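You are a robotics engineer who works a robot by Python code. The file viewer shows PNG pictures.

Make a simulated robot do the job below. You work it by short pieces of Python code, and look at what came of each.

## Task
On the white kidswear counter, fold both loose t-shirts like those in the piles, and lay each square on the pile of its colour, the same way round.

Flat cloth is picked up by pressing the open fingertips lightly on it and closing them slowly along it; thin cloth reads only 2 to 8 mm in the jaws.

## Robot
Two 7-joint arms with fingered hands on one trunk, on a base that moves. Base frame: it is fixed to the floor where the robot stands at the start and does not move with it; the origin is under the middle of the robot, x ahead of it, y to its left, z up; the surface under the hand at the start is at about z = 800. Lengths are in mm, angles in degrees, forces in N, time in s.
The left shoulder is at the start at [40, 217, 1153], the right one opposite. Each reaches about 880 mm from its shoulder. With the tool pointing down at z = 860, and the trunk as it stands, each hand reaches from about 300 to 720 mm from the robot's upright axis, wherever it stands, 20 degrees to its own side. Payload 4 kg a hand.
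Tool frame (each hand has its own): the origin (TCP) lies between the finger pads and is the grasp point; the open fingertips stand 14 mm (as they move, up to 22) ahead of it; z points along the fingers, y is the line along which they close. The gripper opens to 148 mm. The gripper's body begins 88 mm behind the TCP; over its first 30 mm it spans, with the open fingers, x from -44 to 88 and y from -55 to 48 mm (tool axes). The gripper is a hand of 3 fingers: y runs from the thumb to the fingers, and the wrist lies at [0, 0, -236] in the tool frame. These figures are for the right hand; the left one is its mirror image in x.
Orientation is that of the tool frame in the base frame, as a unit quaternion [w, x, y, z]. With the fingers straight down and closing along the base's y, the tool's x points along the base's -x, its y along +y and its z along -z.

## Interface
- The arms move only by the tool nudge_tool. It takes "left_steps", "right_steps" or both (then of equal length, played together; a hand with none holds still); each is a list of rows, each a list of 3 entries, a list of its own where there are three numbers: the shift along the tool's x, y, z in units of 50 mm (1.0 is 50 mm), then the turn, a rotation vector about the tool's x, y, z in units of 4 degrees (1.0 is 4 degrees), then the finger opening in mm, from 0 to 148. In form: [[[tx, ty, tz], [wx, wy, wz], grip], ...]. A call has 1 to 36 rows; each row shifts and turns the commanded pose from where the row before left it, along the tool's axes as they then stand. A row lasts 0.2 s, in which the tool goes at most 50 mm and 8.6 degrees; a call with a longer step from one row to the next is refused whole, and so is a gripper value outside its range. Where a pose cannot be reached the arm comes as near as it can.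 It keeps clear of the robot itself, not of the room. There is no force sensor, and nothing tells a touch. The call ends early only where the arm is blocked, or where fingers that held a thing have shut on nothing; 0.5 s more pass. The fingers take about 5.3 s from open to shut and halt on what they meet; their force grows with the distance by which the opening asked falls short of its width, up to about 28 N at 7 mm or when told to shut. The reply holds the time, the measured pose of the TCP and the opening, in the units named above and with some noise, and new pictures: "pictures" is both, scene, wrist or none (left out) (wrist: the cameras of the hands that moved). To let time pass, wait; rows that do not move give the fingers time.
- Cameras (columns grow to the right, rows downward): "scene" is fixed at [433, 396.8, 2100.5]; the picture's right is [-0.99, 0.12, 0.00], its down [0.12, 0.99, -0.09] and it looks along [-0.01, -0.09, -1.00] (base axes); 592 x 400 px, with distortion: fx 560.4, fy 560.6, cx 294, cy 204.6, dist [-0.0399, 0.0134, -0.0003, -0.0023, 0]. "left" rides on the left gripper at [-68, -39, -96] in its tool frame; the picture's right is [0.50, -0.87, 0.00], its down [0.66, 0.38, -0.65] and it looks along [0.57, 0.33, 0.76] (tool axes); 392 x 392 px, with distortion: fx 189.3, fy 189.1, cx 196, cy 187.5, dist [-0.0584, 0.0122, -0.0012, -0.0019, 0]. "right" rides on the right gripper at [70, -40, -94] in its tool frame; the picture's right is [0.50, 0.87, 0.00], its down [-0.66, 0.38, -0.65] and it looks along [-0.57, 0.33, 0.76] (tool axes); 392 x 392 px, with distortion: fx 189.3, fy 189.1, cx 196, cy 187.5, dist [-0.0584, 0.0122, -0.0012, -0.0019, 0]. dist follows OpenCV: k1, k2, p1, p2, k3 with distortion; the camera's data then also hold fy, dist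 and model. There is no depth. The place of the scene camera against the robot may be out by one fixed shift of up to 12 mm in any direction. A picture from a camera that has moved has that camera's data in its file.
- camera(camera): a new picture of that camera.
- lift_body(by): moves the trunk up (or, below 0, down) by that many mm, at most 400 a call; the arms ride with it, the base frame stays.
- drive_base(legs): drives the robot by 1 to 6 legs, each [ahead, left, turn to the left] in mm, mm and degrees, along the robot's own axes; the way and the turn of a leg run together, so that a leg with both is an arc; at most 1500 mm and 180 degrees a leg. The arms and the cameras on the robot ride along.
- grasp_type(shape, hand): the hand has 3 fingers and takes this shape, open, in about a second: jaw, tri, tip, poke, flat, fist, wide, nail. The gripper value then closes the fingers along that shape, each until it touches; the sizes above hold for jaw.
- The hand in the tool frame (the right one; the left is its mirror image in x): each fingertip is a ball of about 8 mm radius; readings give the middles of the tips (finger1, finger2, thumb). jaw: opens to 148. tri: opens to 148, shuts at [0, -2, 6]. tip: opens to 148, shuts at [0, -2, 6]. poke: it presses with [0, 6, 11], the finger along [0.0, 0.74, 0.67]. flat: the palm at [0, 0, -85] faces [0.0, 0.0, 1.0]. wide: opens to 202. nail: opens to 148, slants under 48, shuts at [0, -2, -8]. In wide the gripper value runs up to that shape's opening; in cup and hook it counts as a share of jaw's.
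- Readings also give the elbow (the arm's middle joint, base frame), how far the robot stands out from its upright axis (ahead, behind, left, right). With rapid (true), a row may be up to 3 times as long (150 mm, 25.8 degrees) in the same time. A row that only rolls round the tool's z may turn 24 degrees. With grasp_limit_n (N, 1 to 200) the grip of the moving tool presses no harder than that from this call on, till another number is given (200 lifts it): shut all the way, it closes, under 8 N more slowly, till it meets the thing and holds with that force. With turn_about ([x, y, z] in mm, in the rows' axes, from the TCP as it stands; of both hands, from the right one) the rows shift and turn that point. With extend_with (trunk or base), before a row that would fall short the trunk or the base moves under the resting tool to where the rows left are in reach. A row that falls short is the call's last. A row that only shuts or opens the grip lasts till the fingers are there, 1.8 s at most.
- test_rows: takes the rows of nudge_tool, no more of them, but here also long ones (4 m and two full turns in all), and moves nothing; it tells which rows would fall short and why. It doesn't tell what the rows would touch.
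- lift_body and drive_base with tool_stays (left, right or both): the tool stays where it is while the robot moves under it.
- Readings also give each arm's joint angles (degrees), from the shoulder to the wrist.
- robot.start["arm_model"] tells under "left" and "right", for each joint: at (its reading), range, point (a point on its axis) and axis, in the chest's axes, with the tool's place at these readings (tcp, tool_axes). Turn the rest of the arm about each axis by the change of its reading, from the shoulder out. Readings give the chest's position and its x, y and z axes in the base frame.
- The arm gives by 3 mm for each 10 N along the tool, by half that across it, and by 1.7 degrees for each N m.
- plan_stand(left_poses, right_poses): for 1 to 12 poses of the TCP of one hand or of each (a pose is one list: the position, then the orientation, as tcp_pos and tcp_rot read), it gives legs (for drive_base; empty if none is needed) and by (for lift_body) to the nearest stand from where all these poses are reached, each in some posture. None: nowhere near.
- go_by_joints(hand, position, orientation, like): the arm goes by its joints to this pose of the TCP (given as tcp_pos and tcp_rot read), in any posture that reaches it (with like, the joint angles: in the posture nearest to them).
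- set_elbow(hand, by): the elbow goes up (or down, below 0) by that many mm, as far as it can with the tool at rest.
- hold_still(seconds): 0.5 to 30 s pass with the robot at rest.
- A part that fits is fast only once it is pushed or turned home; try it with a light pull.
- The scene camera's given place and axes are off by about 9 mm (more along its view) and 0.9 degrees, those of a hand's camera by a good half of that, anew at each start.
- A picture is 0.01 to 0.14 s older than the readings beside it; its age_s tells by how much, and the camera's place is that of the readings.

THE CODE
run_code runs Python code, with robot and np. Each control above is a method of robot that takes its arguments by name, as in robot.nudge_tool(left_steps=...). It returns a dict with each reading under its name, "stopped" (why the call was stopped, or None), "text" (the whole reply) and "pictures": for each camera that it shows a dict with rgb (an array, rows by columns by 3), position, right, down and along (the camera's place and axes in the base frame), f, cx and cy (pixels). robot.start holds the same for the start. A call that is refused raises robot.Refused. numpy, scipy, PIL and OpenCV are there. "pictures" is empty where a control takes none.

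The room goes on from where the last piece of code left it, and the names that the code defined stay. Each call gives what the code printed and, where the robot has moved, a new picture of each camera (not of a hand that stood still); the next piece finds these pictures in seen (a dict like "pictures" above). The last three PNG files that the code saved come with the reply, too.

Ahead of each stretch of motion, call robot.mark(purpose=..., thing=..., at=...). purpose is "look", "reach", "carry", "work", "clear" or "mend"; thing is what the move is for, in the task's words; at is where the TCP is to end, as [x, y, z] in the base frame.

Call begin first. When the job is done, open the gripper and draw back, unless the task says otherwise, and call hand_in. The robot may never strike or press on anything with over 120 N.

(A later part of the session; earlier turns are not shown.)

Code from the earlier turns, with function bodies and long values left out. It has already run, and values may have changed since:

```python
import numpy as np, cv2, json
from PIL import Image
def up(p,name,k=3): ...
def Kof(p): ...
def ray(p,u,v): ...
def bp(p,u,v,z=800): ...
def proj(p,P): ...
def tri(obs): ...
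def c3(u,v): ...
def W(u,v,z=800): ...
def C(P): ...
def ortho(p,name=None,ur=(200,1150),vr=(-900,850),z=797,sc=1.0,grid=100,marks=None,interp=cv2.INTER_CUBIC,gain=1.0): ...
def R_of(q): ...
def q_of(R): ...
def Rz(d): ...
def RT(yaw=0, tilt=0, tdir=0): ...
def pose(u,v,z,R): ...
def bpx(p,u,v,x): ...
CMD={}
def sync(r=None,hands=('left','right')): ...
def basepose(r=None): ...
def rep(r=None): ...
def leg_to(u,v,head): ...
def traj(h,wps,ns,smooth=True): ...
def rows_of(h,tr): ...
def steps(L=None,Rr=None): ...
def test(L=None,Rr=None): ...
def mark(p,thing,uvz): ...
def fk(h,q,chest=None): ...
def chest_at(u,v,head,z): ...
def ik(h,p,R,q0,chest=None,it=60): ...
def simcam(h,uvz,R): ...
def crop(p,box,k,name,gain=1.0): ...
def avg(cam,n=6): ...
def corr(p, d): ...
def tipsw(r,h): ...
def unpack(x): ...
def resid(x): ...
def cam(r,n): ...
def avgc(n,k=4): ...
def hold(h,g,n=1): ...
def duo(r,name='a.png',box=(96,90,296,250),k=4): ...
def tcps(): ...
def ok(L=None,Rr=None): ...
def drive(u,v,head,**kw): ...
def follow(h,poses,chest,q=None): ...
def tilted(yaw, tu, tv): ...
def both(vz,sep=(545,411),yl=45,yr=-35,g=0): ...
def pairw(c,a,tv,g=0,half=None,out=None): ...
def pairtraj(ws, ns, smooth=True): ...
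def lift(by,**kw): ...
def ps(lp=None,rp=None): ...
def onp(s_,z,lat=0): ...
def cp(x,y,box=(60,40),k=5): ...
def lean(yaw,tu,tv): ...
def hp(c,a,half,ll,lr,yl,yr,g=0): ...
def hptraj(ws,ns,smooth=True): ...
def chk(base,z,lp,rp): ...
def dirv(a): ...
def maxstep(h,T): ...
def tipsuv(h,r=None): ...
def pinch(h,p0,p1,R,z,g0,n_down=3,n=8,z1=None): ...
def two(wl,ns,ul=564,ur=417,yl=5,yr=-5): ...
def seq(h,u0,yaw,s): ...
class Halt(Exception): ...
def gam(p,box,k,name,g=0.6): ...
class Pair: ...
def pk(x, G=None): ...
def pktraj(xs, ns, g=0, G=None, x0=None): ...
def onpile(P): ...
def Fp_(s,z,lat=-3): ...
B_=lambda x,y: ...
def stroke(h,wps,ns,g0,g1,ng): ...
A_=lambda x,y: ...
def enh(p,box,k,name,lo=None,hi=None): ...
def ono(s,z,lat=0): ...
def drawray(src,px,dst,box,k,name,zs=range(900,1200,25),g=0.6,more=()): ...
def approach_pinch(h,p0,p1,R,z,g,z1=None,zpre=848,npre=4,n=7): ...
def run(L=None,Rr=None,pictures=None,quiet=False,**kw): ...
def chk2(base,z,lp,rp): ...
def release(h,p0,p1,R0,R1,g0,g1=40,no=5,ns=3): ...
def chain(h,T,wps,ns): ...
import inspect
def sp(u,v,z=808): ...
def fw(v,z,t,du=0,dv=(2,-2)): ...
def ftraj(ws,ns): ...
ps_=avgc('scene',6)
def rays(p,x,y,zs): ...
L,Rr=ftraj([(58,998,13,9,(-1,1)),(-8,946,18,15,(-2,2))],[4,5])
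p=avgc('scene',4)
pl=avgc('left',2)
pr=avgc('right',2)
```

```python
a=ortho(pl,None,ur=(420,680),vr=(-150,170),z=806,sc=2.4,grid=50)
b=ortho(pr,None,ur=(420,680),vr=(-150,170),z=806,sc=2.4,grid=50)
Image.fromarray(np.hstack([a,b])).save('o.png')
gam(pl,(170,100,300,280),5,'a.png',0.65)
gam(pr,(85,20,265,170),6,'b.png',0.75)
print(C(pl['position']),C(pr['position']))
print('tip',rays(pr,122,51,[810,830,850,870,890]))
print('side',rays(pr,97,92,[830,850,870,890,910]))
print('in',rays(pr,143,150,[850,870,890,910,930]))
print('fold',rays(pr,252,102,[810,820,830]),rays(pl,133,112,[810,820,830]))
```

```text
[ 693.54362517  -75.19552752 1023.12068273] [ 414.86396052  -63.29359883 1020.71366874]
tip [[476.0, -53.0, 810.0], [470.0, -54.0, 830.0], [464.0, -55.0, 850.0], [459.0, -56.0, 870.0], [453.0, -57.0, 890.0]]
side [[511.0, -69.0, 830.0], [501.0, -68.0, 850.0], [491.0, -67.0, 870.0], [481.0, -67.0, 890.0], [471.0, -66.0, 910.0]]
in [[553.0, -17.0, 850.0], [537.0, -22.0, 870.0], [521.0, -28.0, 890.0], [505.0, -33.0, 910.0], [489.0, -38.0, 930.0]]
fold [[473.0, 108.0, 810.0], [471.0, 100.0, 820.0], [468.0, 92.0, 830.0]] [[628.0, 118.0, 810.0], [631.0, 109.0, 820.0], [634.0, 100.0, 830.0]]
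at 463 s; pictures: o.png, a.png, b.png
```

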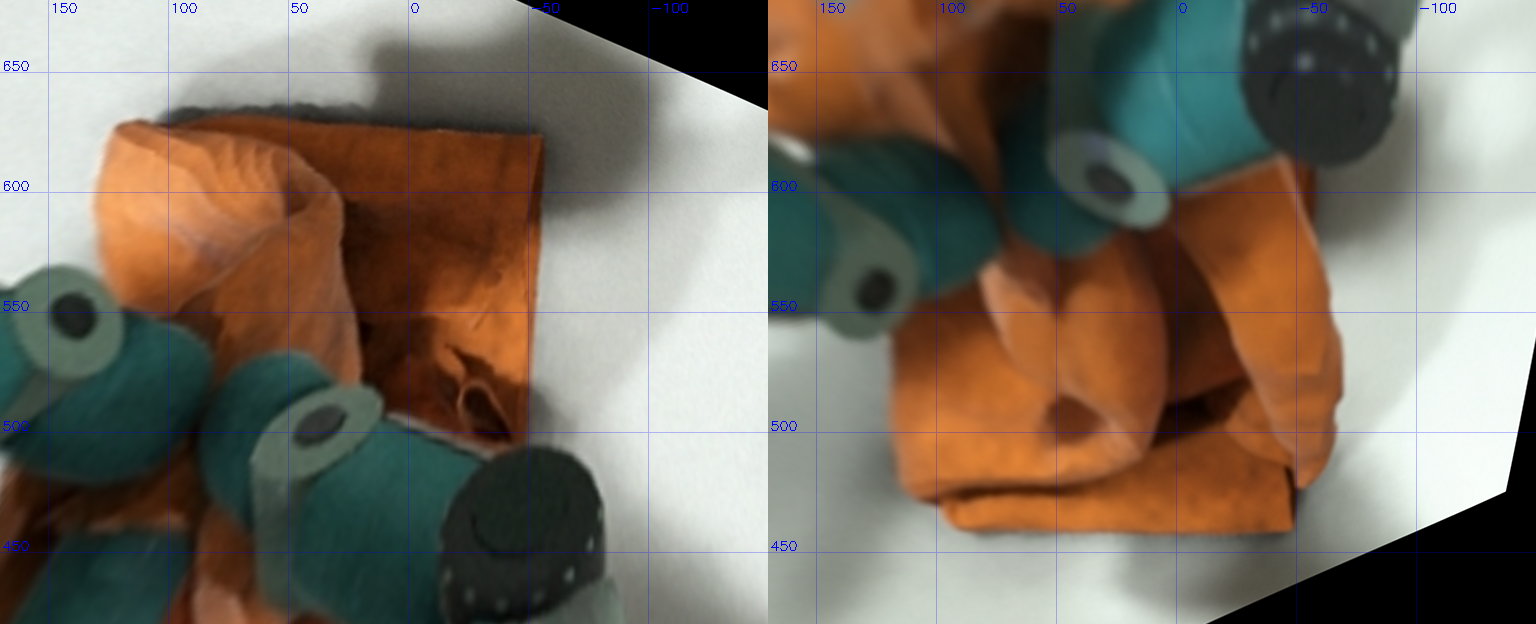

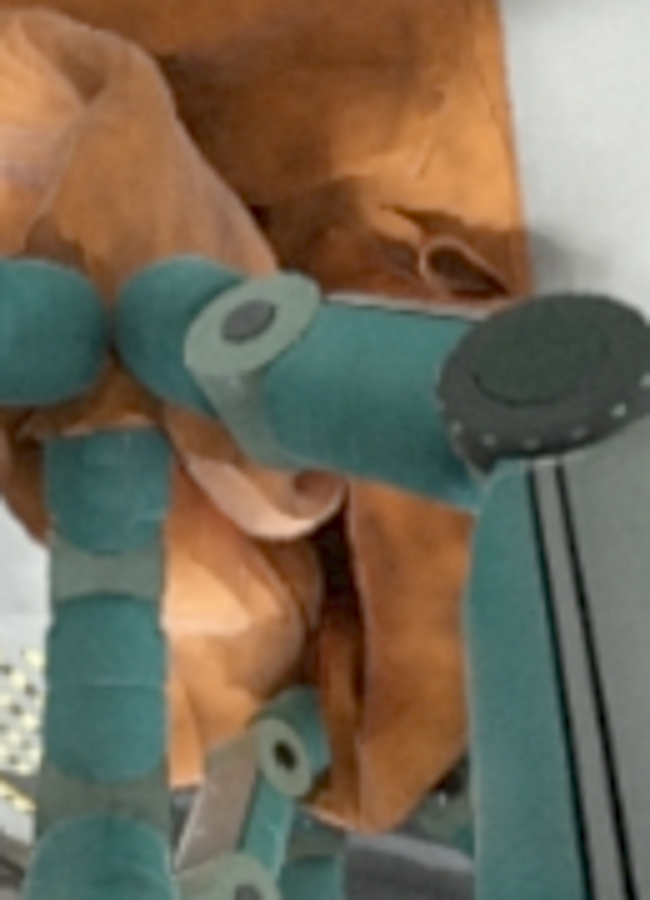

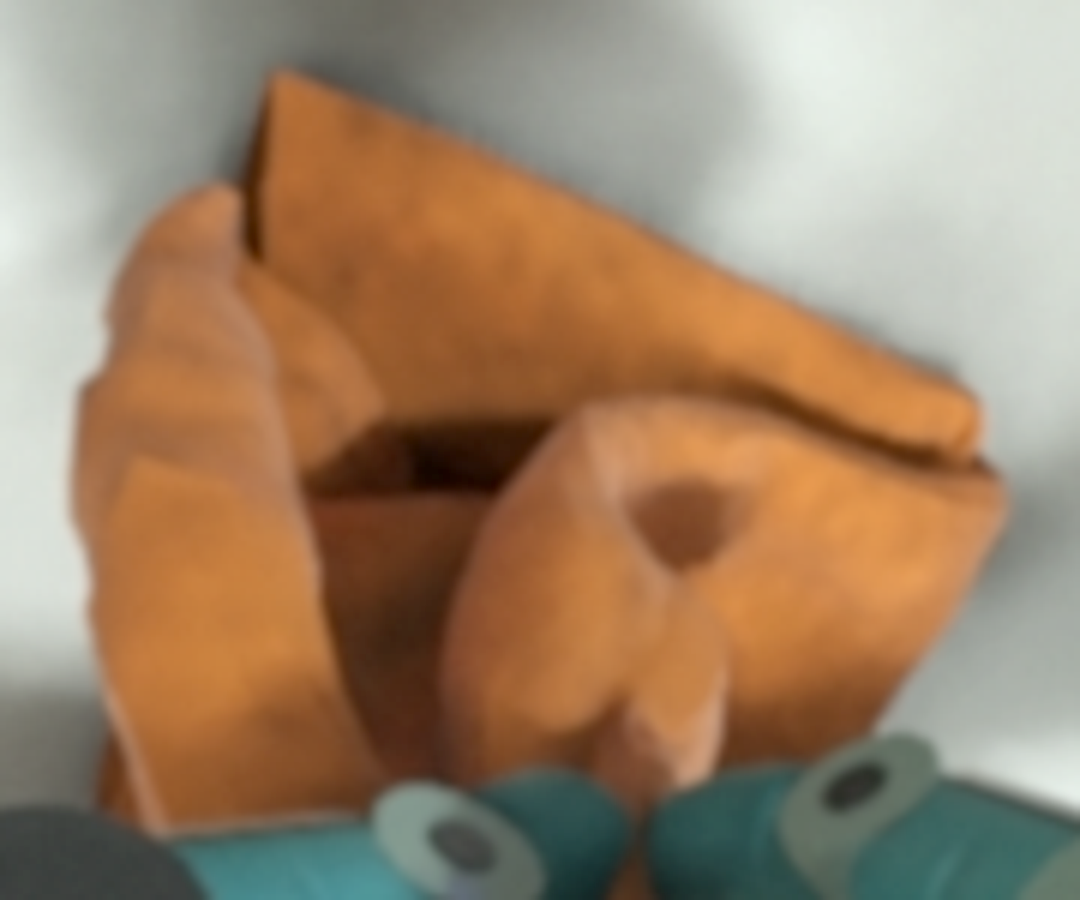

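```python
def fw(v,z,t,du=0,dv=(2,-2),lr=5):
    return (((602+du,v+dv[0],z),tilted(5,-5,t),0),((475+du,v+dv[1],z),tilted(-5,lr,t),0))
mark('mend','orange t-shirt: roll the cross fold back to half length',(605,100,1000))
L,Rr=ftraj([(45,990,18,8,(-1,1),11),(102,1000,20,3,(-1,1),18)],[4,5])
print(ok(L,Rr),maxstep('right',Rr))
r=run(L,Rr,pictures='both')
p=avgc('scene',4)
ortho(p,'o.png',ur=(380,720),vr=(-150,250),z=815,sc=2.5,grid=50)
pl=avgc('left',2); pr=avgc('right',2)
Image.fromarray(np.hstack([cv2.resize(x['rgb'].astype(np.uint8),None,fx=2,fy=2,interpolation=cv2.INTER_CUBIC) for x in (pl,pr)])).save('a.png')
a=ortho(pl,None,ur=(420,680),vr=(-100,220),z=808,sc=2.4,grid=50)
b=ortho(pr,None,ur=(420,680),vr=(-100,220),z=808,sc=2.4,grid=50)
Image.fromarray(np.hstack([a,b])).save('b.png')
```

```text
OK (np.float64(20.1), np.float64(1.5))
t 465.0 stopped None base [ 27.4 134.9 -28.9] chest z 1107.3
  left uvz [ 605.2   99.  1000.2] err [ 0.2 -2.   0.2] ang 0.2 open 19.9 tipz [991.4 991.8 986.5] q [121, 24, -127, 77, -100, 120, -57] elb [ 496.  266. 1272.]
  right uvz [ 477.6  102.5 1000.6] err [-0.4 -0.5  0.6] ang 0.4 open 17.0 tipz [989.8 994.5 987.9] q [100, 1, -82, 100, -114, 84, 144] elb [ 286. -229. 1177.]
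at 466 s; pictures: scene, right, left, o.png, a.png, b.png
```

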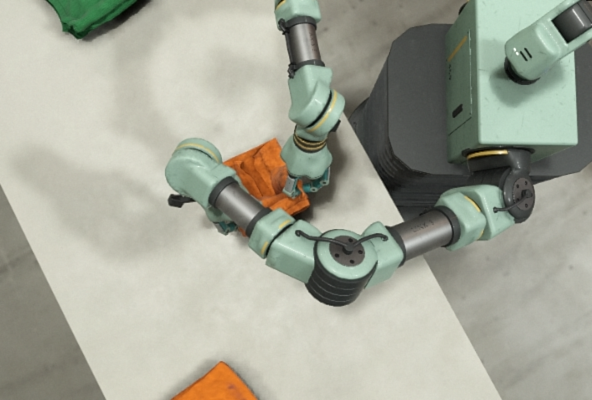

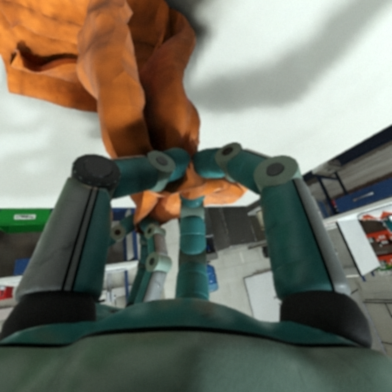

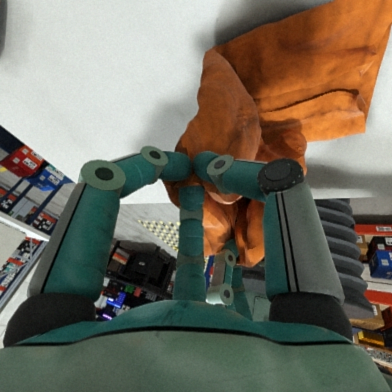

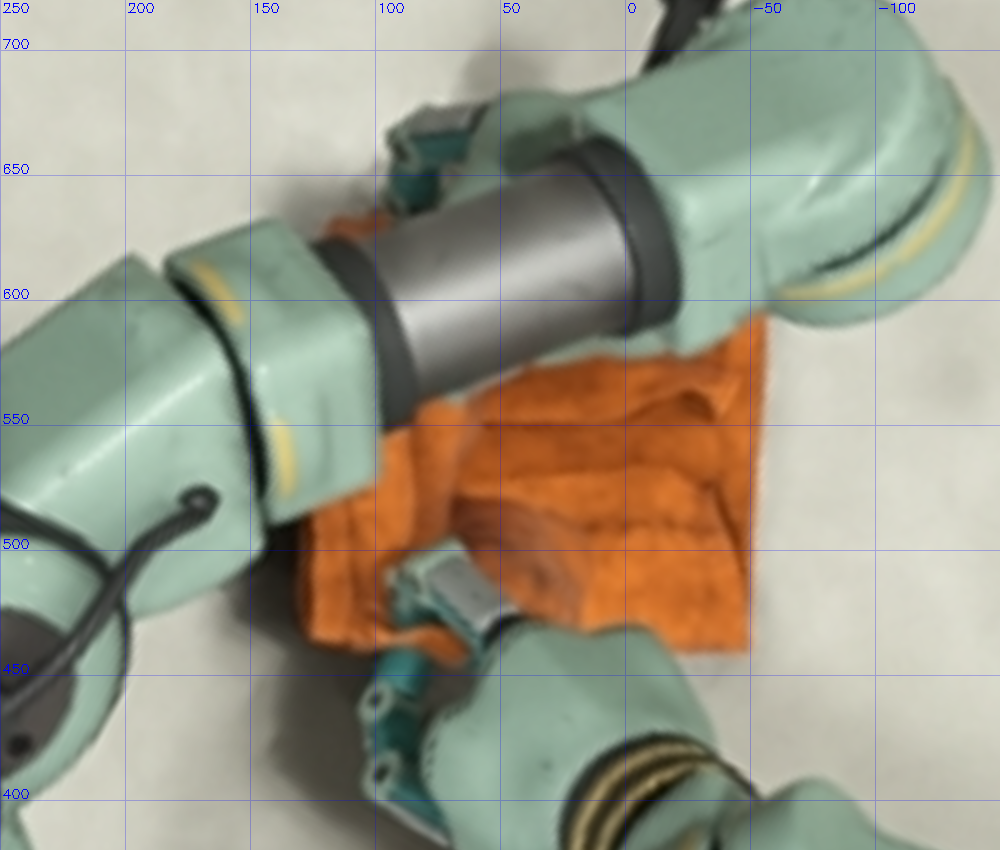

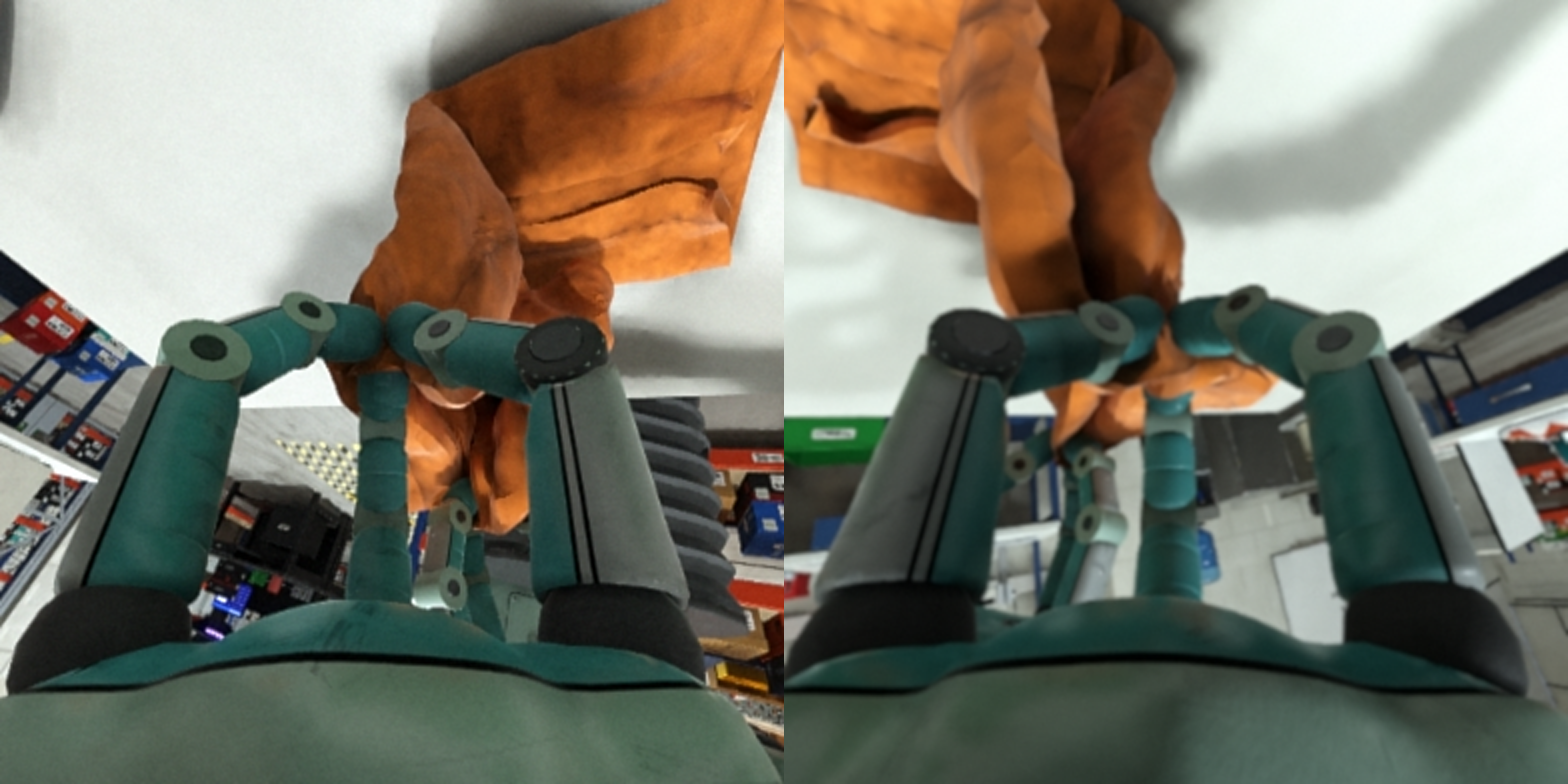

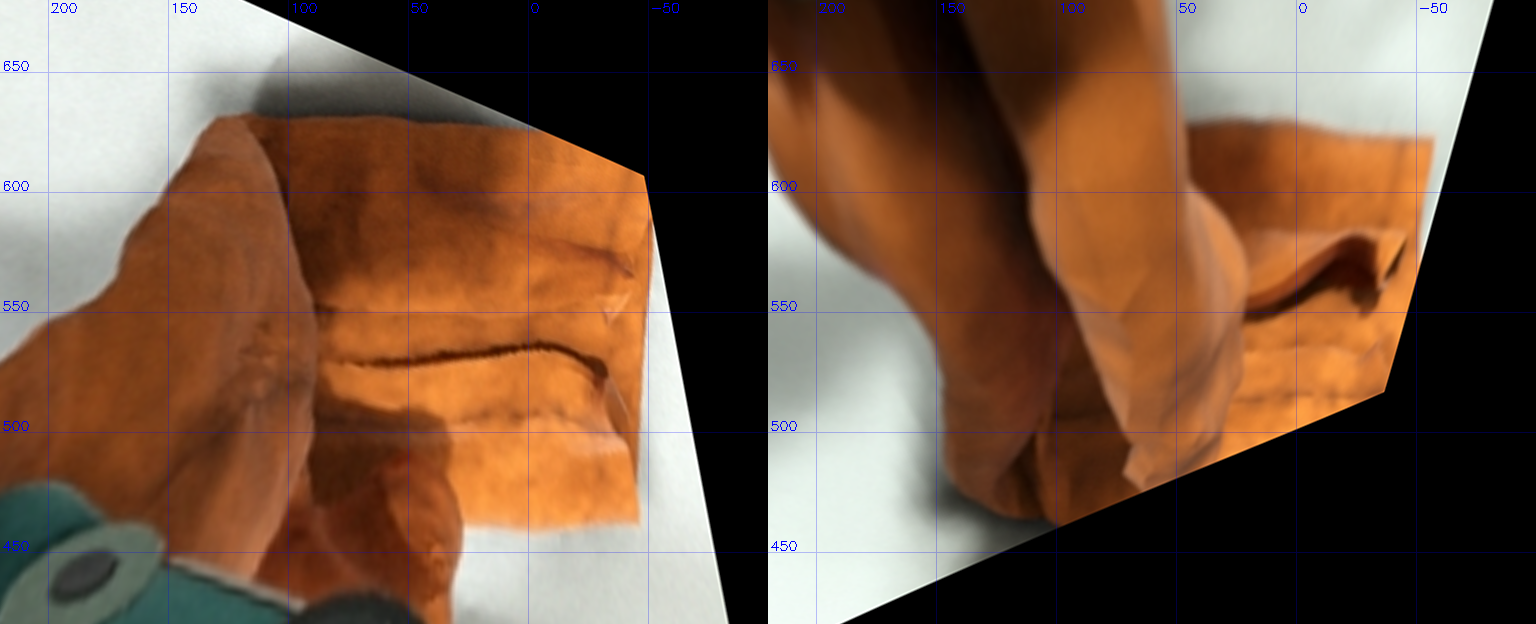

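```python
mark('work','orange t-shirt: lay the shoulders on the hem',(605,-46,850))
L,Rr=ftraj([(76,974,22,12,(-1,1),18),(58,944,24,24,(-2,2),18),(20,900,24,18,(-2,2),15)],[3,3,4])
print(ok(L,Rr),maxstep('right',Rr))
r=run(L,Rr,pictures='both')
p=avgc('scene',4)
ortho(p,'o.png',ur=(380,720),vr=(-150,250),z=815,sc=2.5,grid=50)
pl=avgc('left',2); pr=avgc('right',2)
Image.fromarray(np.hstack([cv2.resize(x['rgb'].astype(np.uint8),None,fx=2,fy=2,interpolation=cv2.INTER_CUBIC) for x in (pl,pr)])).save('a.png')
a=ortho(pl,None,ur=(420,680),vr=(-100,220),z=812,sc=2.4,grid=50)
b=ortho(pr,None,ur=(420,680),vr=(-100,220),z=812,sc=2.4,grid=50)
Image.fromarray(np.hstack([a,b])).save('b.png')
```

```text
OK (np.float64(16.4), np.float64(0.7))
t 468.2 stopped None base [ 27.4 134.9 -28.9] chest z 1107.3
  left uvz [620.8  15.6 900.3] err [ 0.8 -2.4  0.3] ang 0.2 open 19.9 tipz [891.8 892.1 886. ] q [106, 8, -128, 55, -101, 118, -60] elb [ 496.  154. 1189.]
  right uvz [492.6  20.8 899.8] err [-0.4 -1.2 -0.2] ang 0.2 open 16.9 tipz [889.7 893.5 886.6] q [87, 12, -86, 99, -114, 77, 132] elb [ 256. -292. 1094.]
at 468 s; pictures: scene, right, left, o.png, a.png, b.png
```

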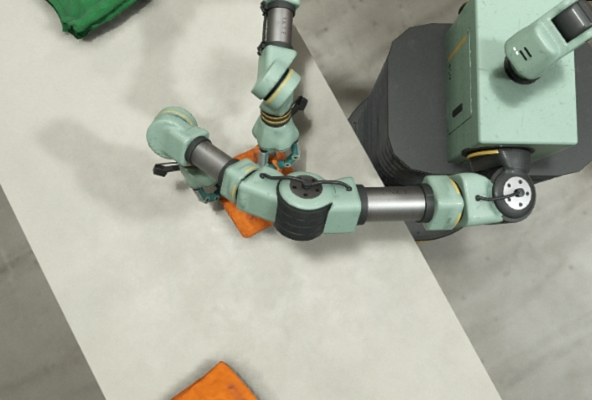

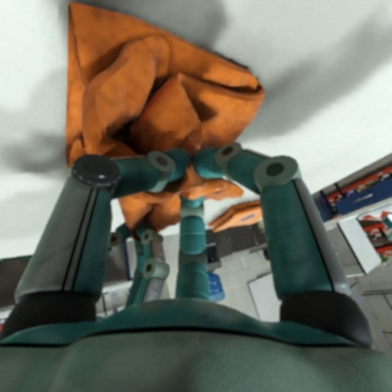

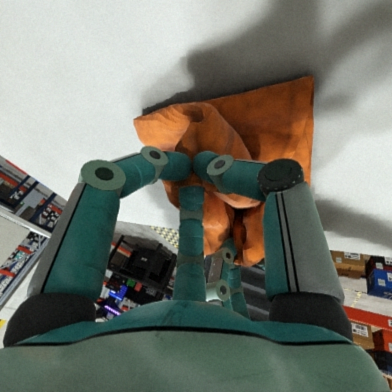

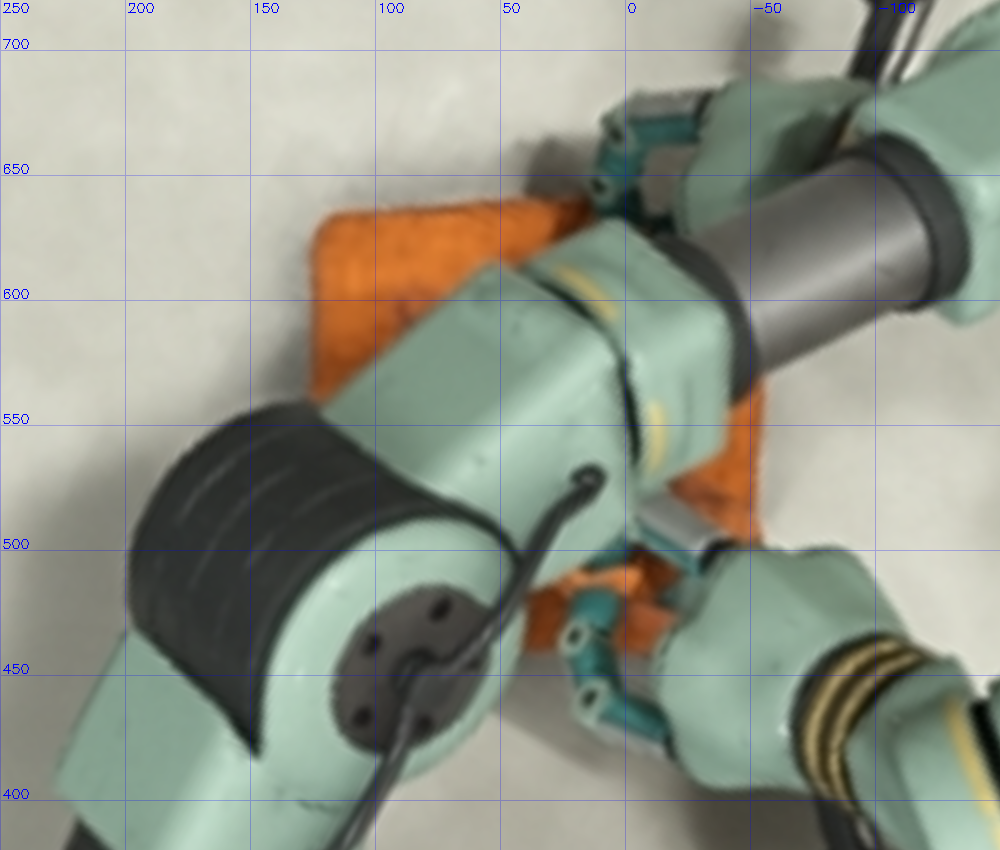

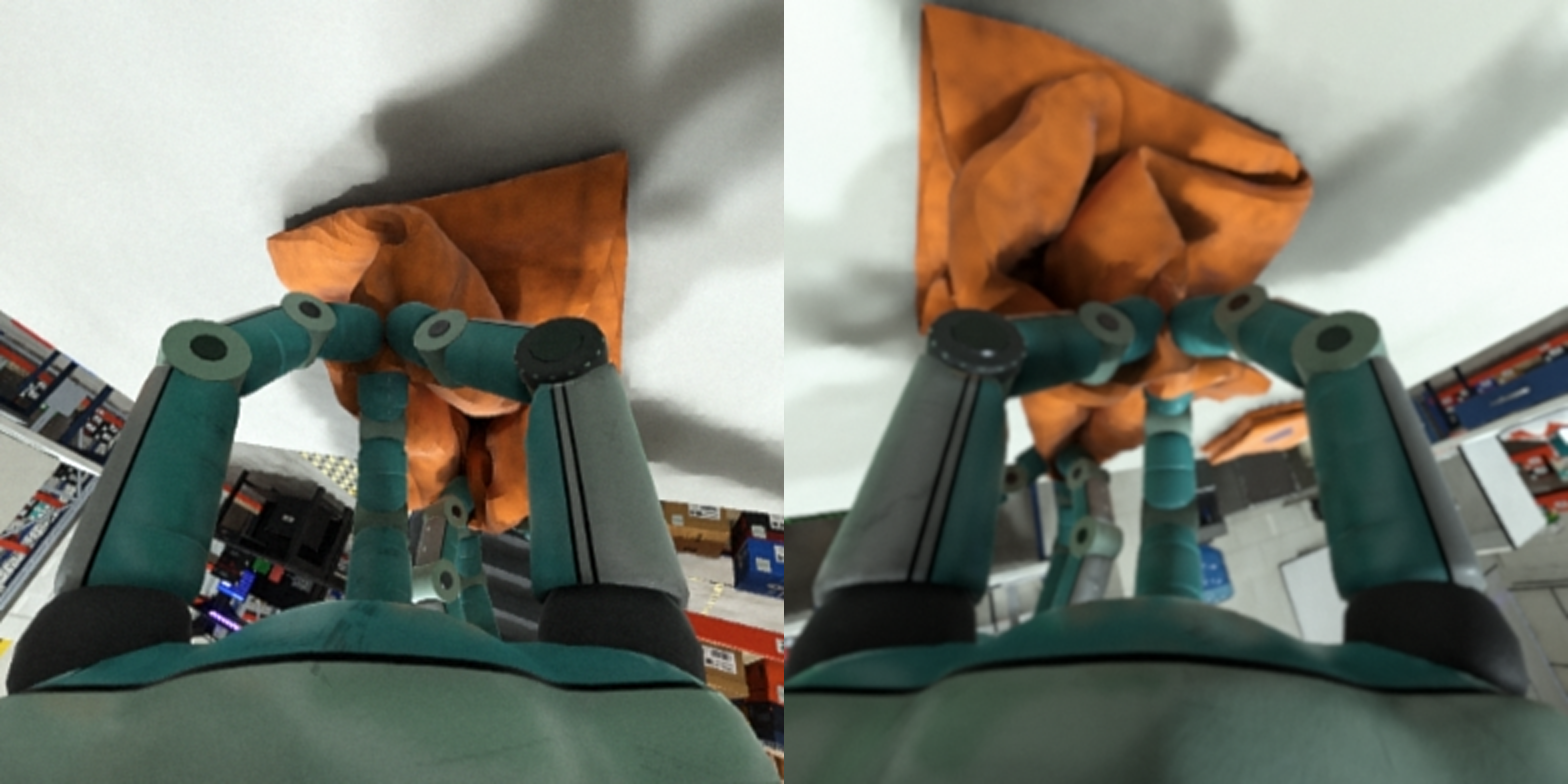

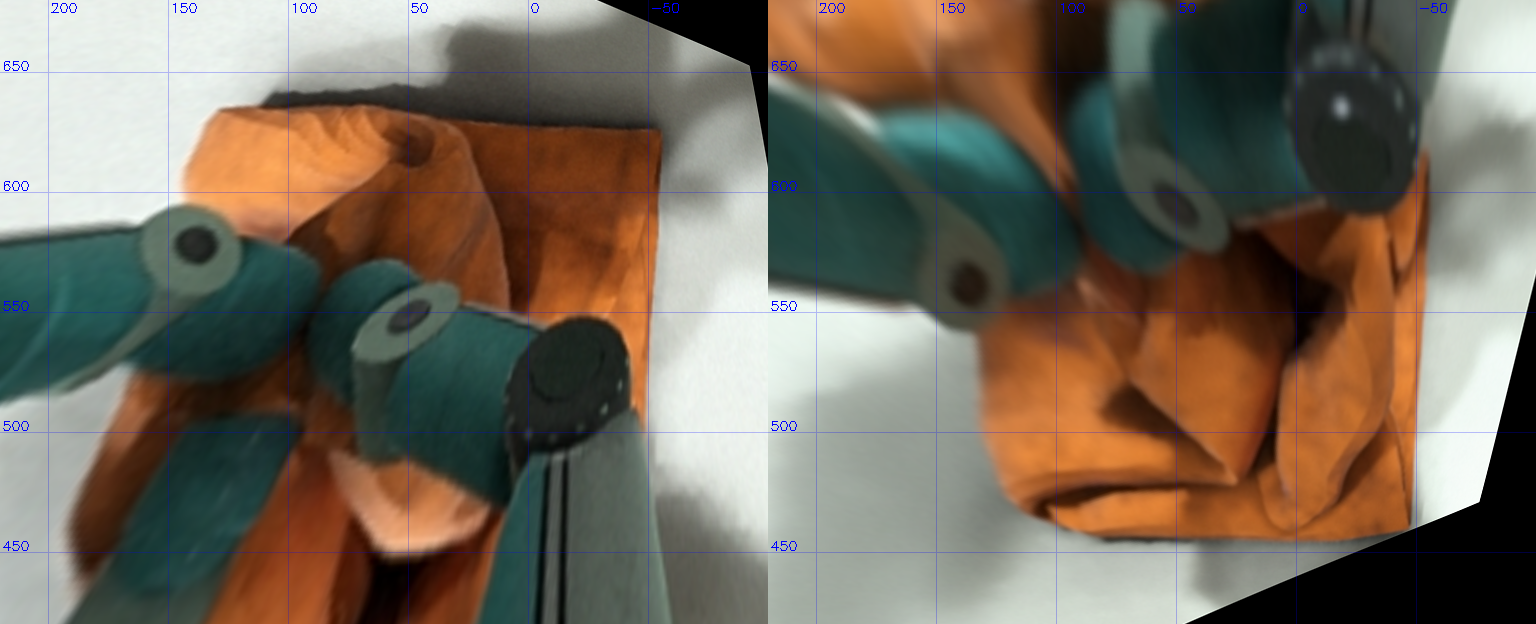

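```python
L,Rr=ftraj([(-22,872,22,8,(-2,2),11),(-52,850,20,3,(-2,2),7)],[4,4])
print(ok(L,Rr),maxstep('right',Rr))
r=run(L,Rr,pictures='both')
p=avgc('scene',4)
ortho(p,'o.png',ur=(380,720),vr=(-150,250),z=820,sc=2.5,grid=50)
pl=avgc('left',2); pr=avgc('right',2)
Image.fromarray(np.hstack([cv2.resize(x['rgb'].astype(np.uint8),None,fx=2,fy=2,interpolation=cv2.INTER_CUBIC) for x in (pl,pr)])).save('a.png')
a=ortho(pl,None,ur=(420,680),vr=(-120,200),z=812,sc=2.4,grid=50)
b=ortho(pr,None,ur=(420,680),vr=(-120,200),z=812,sc=2.4,grid=50)
Image.fromarray(np.hstack([a,b])).save('b.png')
```

```text
OK (np.float64(14.2), np.float64(1.1))
t 471.1 stopped None base [ 27.4 134.9 -28.9] chest z 1107.3
  left uvz [605.8 -56.2 850.2] err [ 0.8 -2.2  0.2] ang 0.3 open 19.9 tipz [841.4 842.7 836.5] q [97, -2, -126, 39, -99, 115, -60] elb [ 472.   94. 1135.]
  right uvz [477.6 -51.8 850. ] err [-0.4 -1.8  0. ] ang 0.1 open 16.9 tipz [840.3 842.2 837.4] q [86, 16, -91, 94, -109, 81, 118] elb [ 237. -316. 1084.]
at 471 s; pictures: scene, right, left, o.png, a.png, b.png
```

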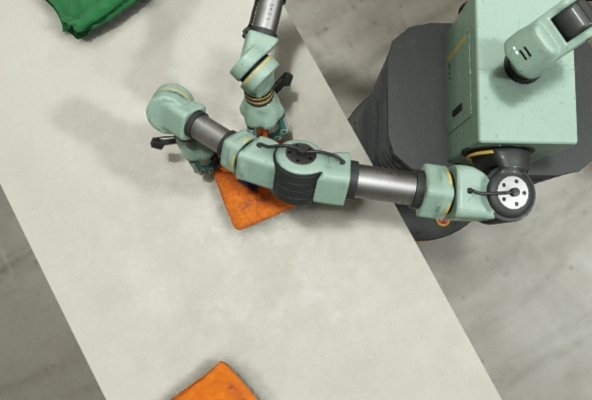

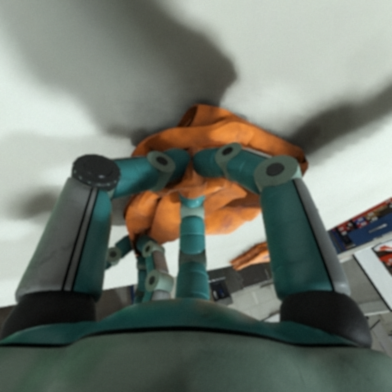

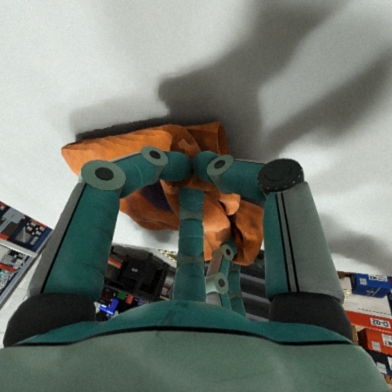

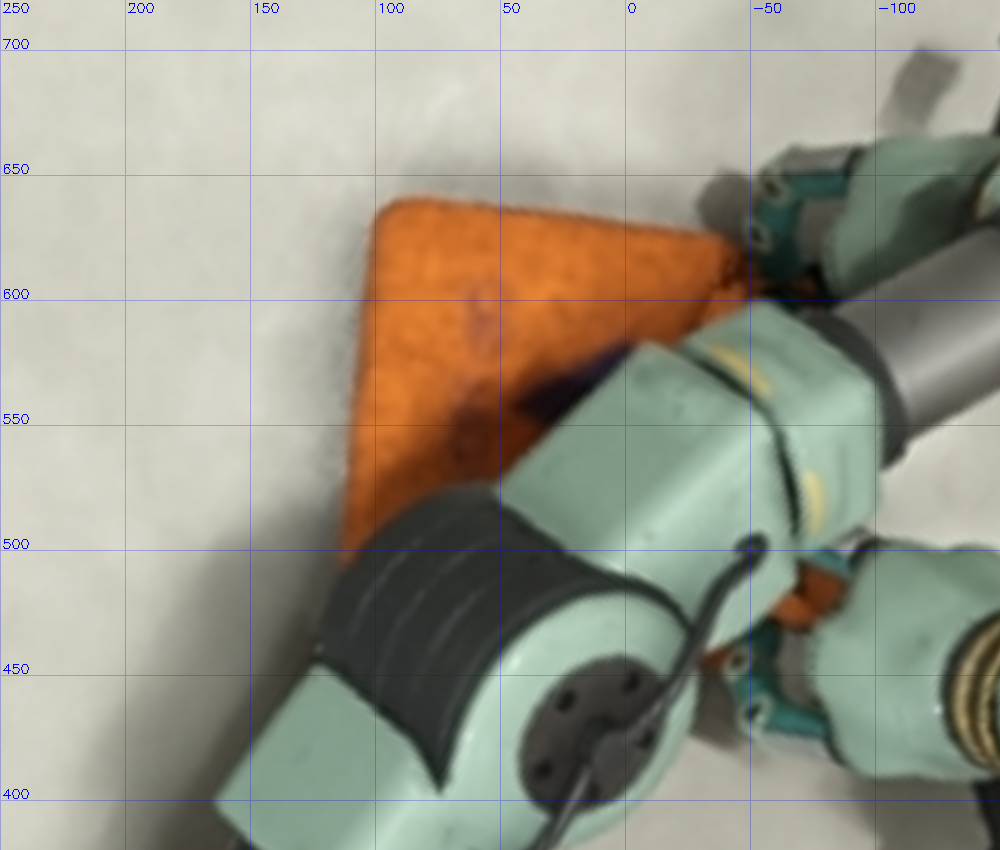

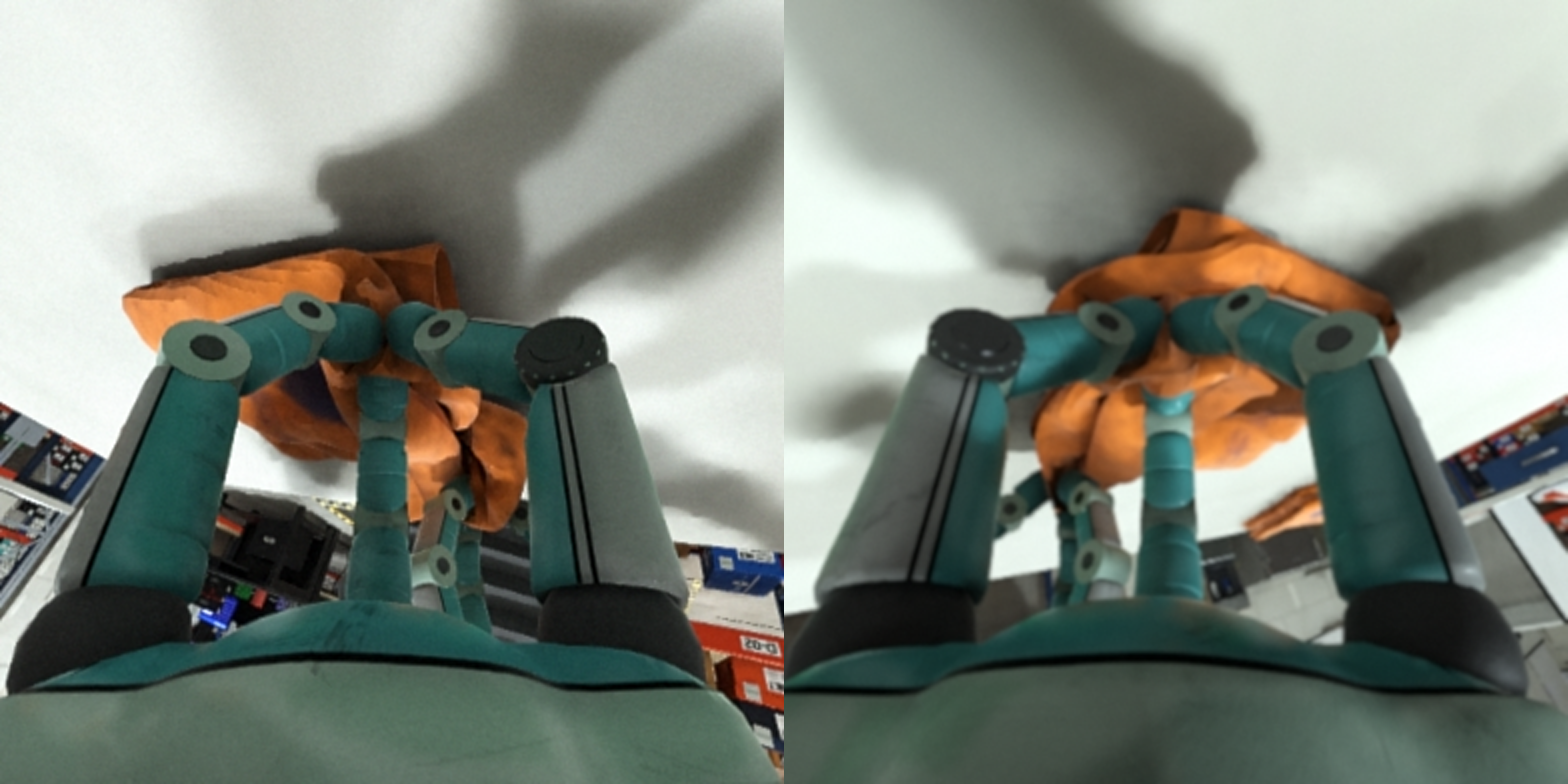

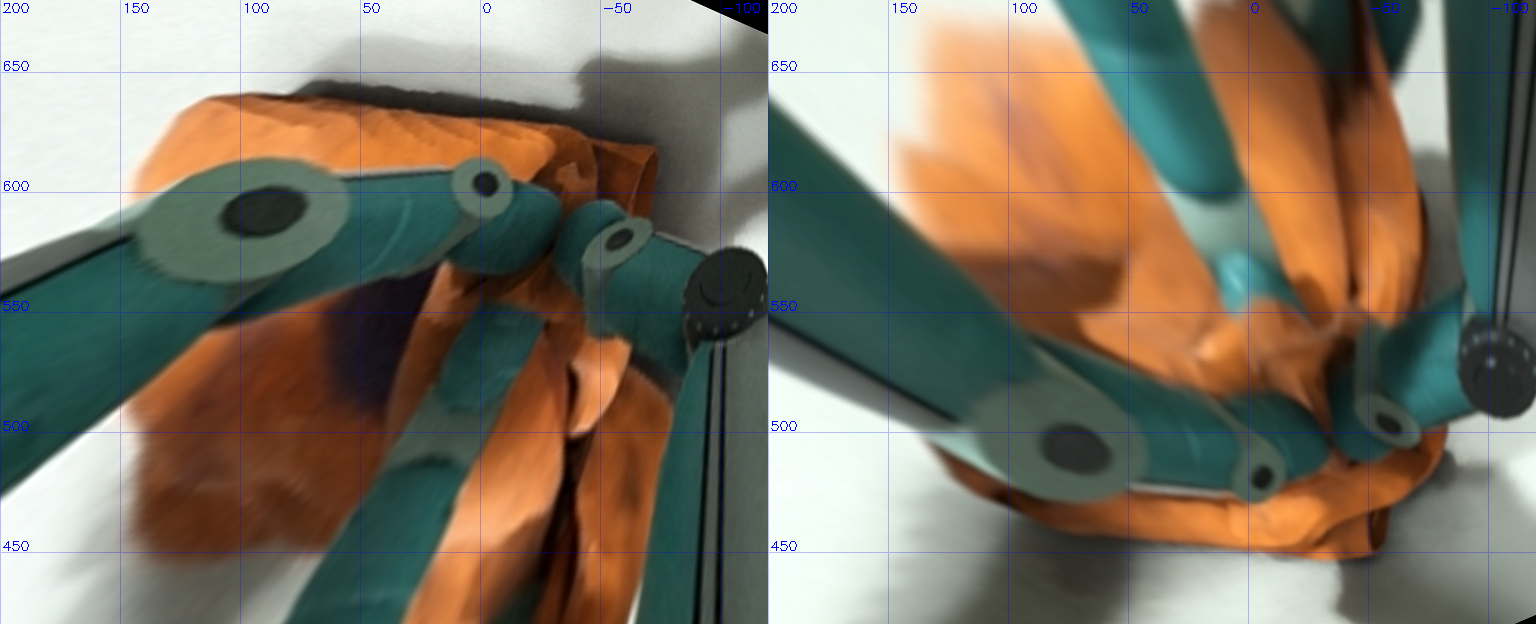

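```python
mark('clear','orange t-shirt: let go of the shoulders',(605,-105,905))
L=release('left',(605,-54,850),(606,-98,858),CMD['left'][1],tilted(5,-6,12),20,50,no=5,ns=3)
Rr=release('right',(478,-50,850),(470,-94,858),CMD['right'][1],tilted(-5,7,14),17,50,no=5,ns=3)
L=chain('left',L,[((612,-112,905),tilted(5,-6,4),56)],[4])
Rr=chain('right',Rr,[((460,-108,905),tilted(-5,7,6),56)],[4])
print(ok(L,Rr))
r=run(L,Rr,pictures='both')
p=avgc('scene',4)
ortho(p,'o.png',ur=(380,720),vr=(-200,200),z=820,sc=2.5,grid=50)
pl=avgc('left',2); pr=avgc('right',2)
Image.fromarray(np.hstack([cv2.resize(x['rgb'].astype(np.uint8),None,fx=2,fy=2,interpolation=cv2.INTER_CUBIC) for x in (pl,pr)])).save('a.png')
a=ortho(pl,None,ur=(420,680),vr=(-150,170),z=820,sc=2.4,grid=50)
b=ortho(pr,None,ur=(420,680),vr=(-150,170),z=820,sc=2.4,grid=50)
Image.fromarray(np.hstack([a,b])).save('b.png')
```

```text
OK
t 474.6 stopped None base [ 27.4 134.9 -28.9] chest z 1107.3
  left uvz [ 612.5 -114.5  906. ] err [ 0.5 -2.5  1. ] ang 0.2 open 55.2 tipz [890.2 896.3 890. ] q [100, 0, -117, 36, -94, 109, -59] elb [ 474.  102. 1162.]
  right uvz [ 459.3 -109.3  904.9] err [-0.7 -1.3 -0.1] ang 0.2 open 55.2 tipz [889.1 897.  886.6] q [98, 18, -96, 99, -112, 92, 119] elb [ 225. -325. 1157.]
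at 475 s; pictures: scene, right, left, o.png, a.png, b.png
```

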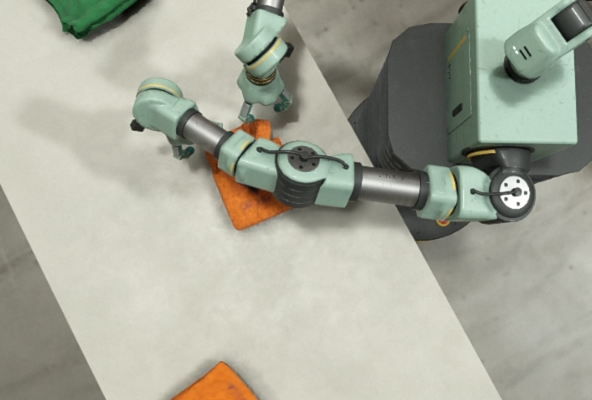

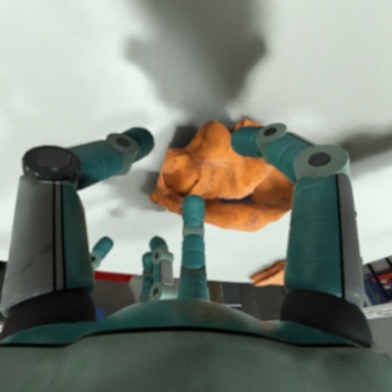

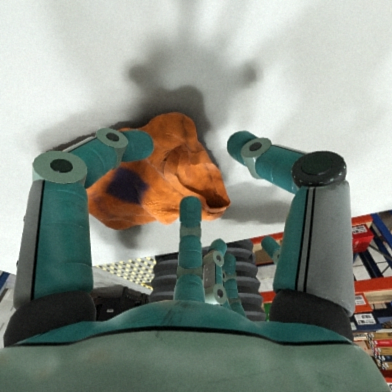

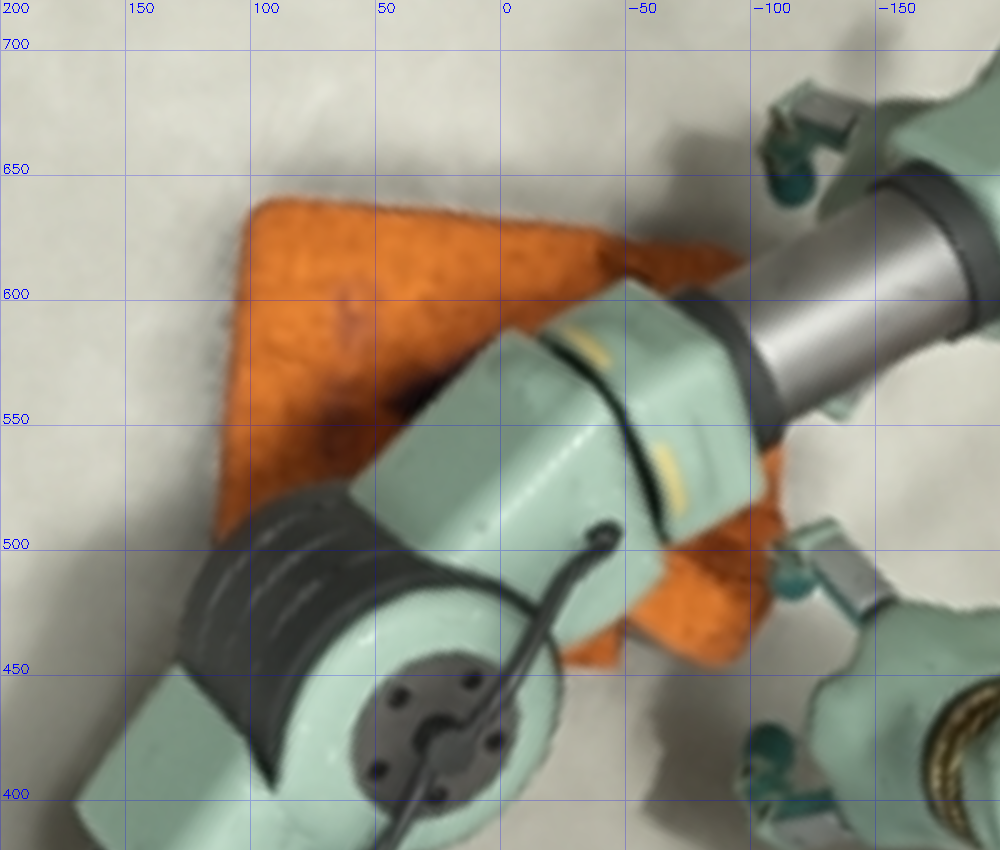

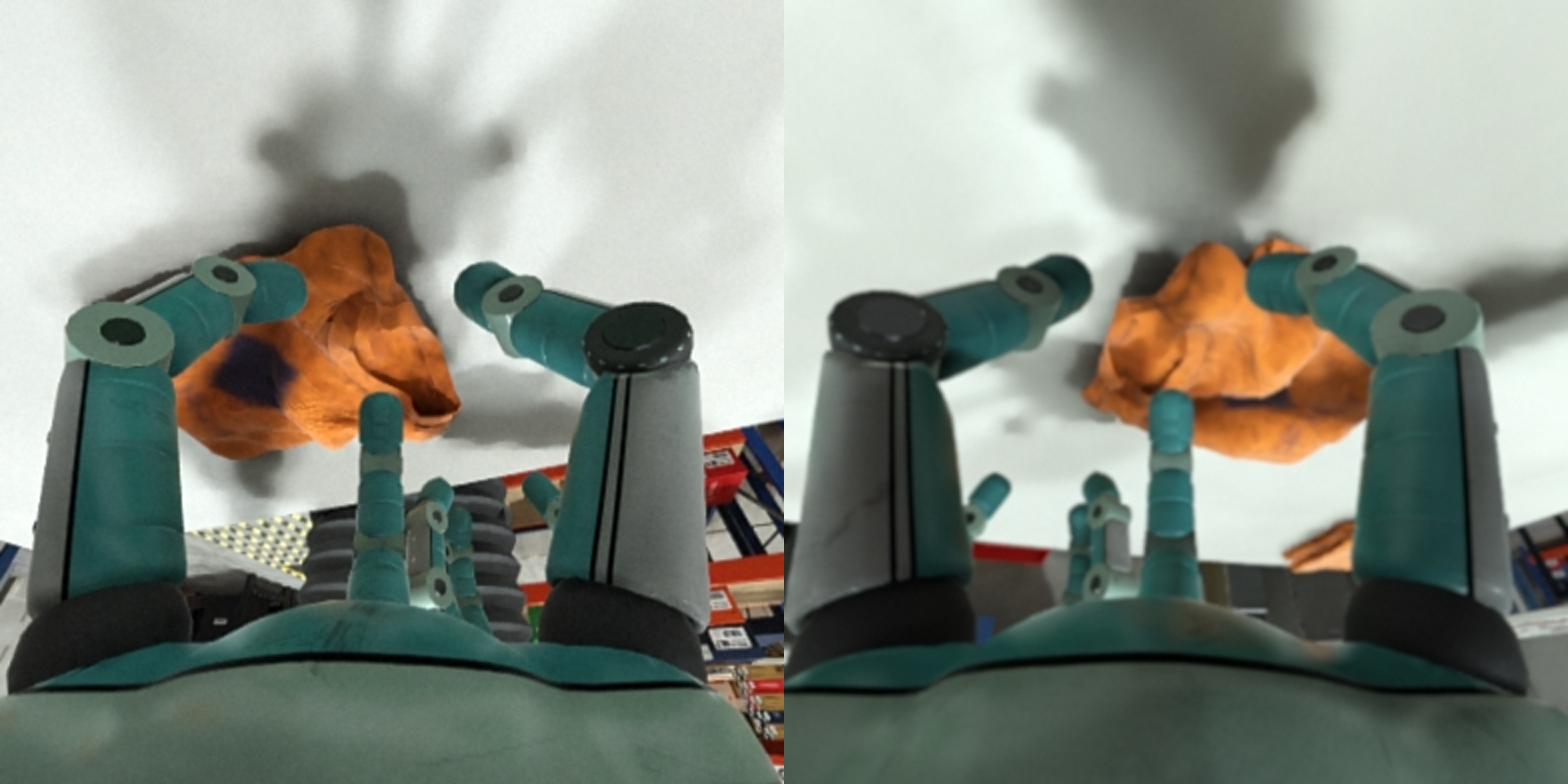

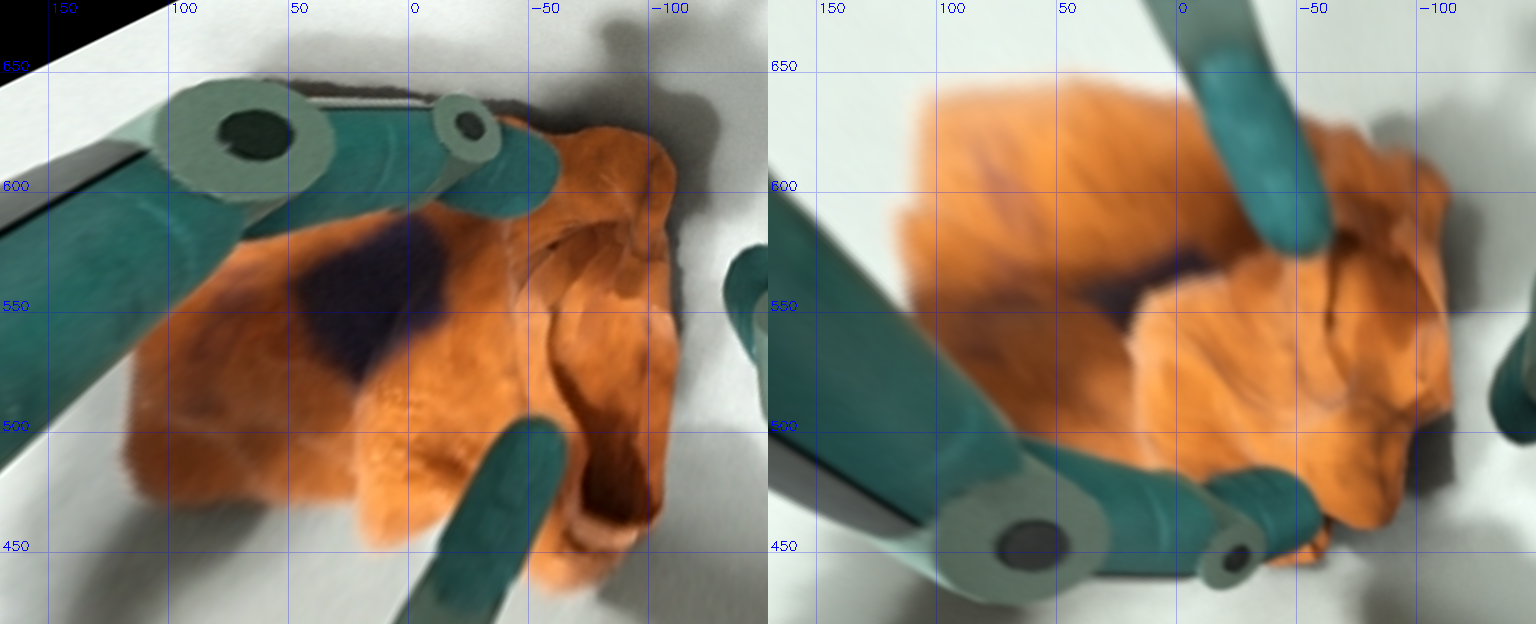

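```python
pl=avgc('left',4); pr=avgc('right',4)
gam(pl,(80,100,240,240),7,'a.png',0.85)
gam(pr,(140,105,300,245),7,'b.png',0.85)
print(C(pl['position']),C(pr['position']))
```

```text
[ 690.05501181 -155.74381389  993.24064762] [ 381.70862449 -147.97482066  986.13535556]
at 475 s; pictures: a.png, b.png
```

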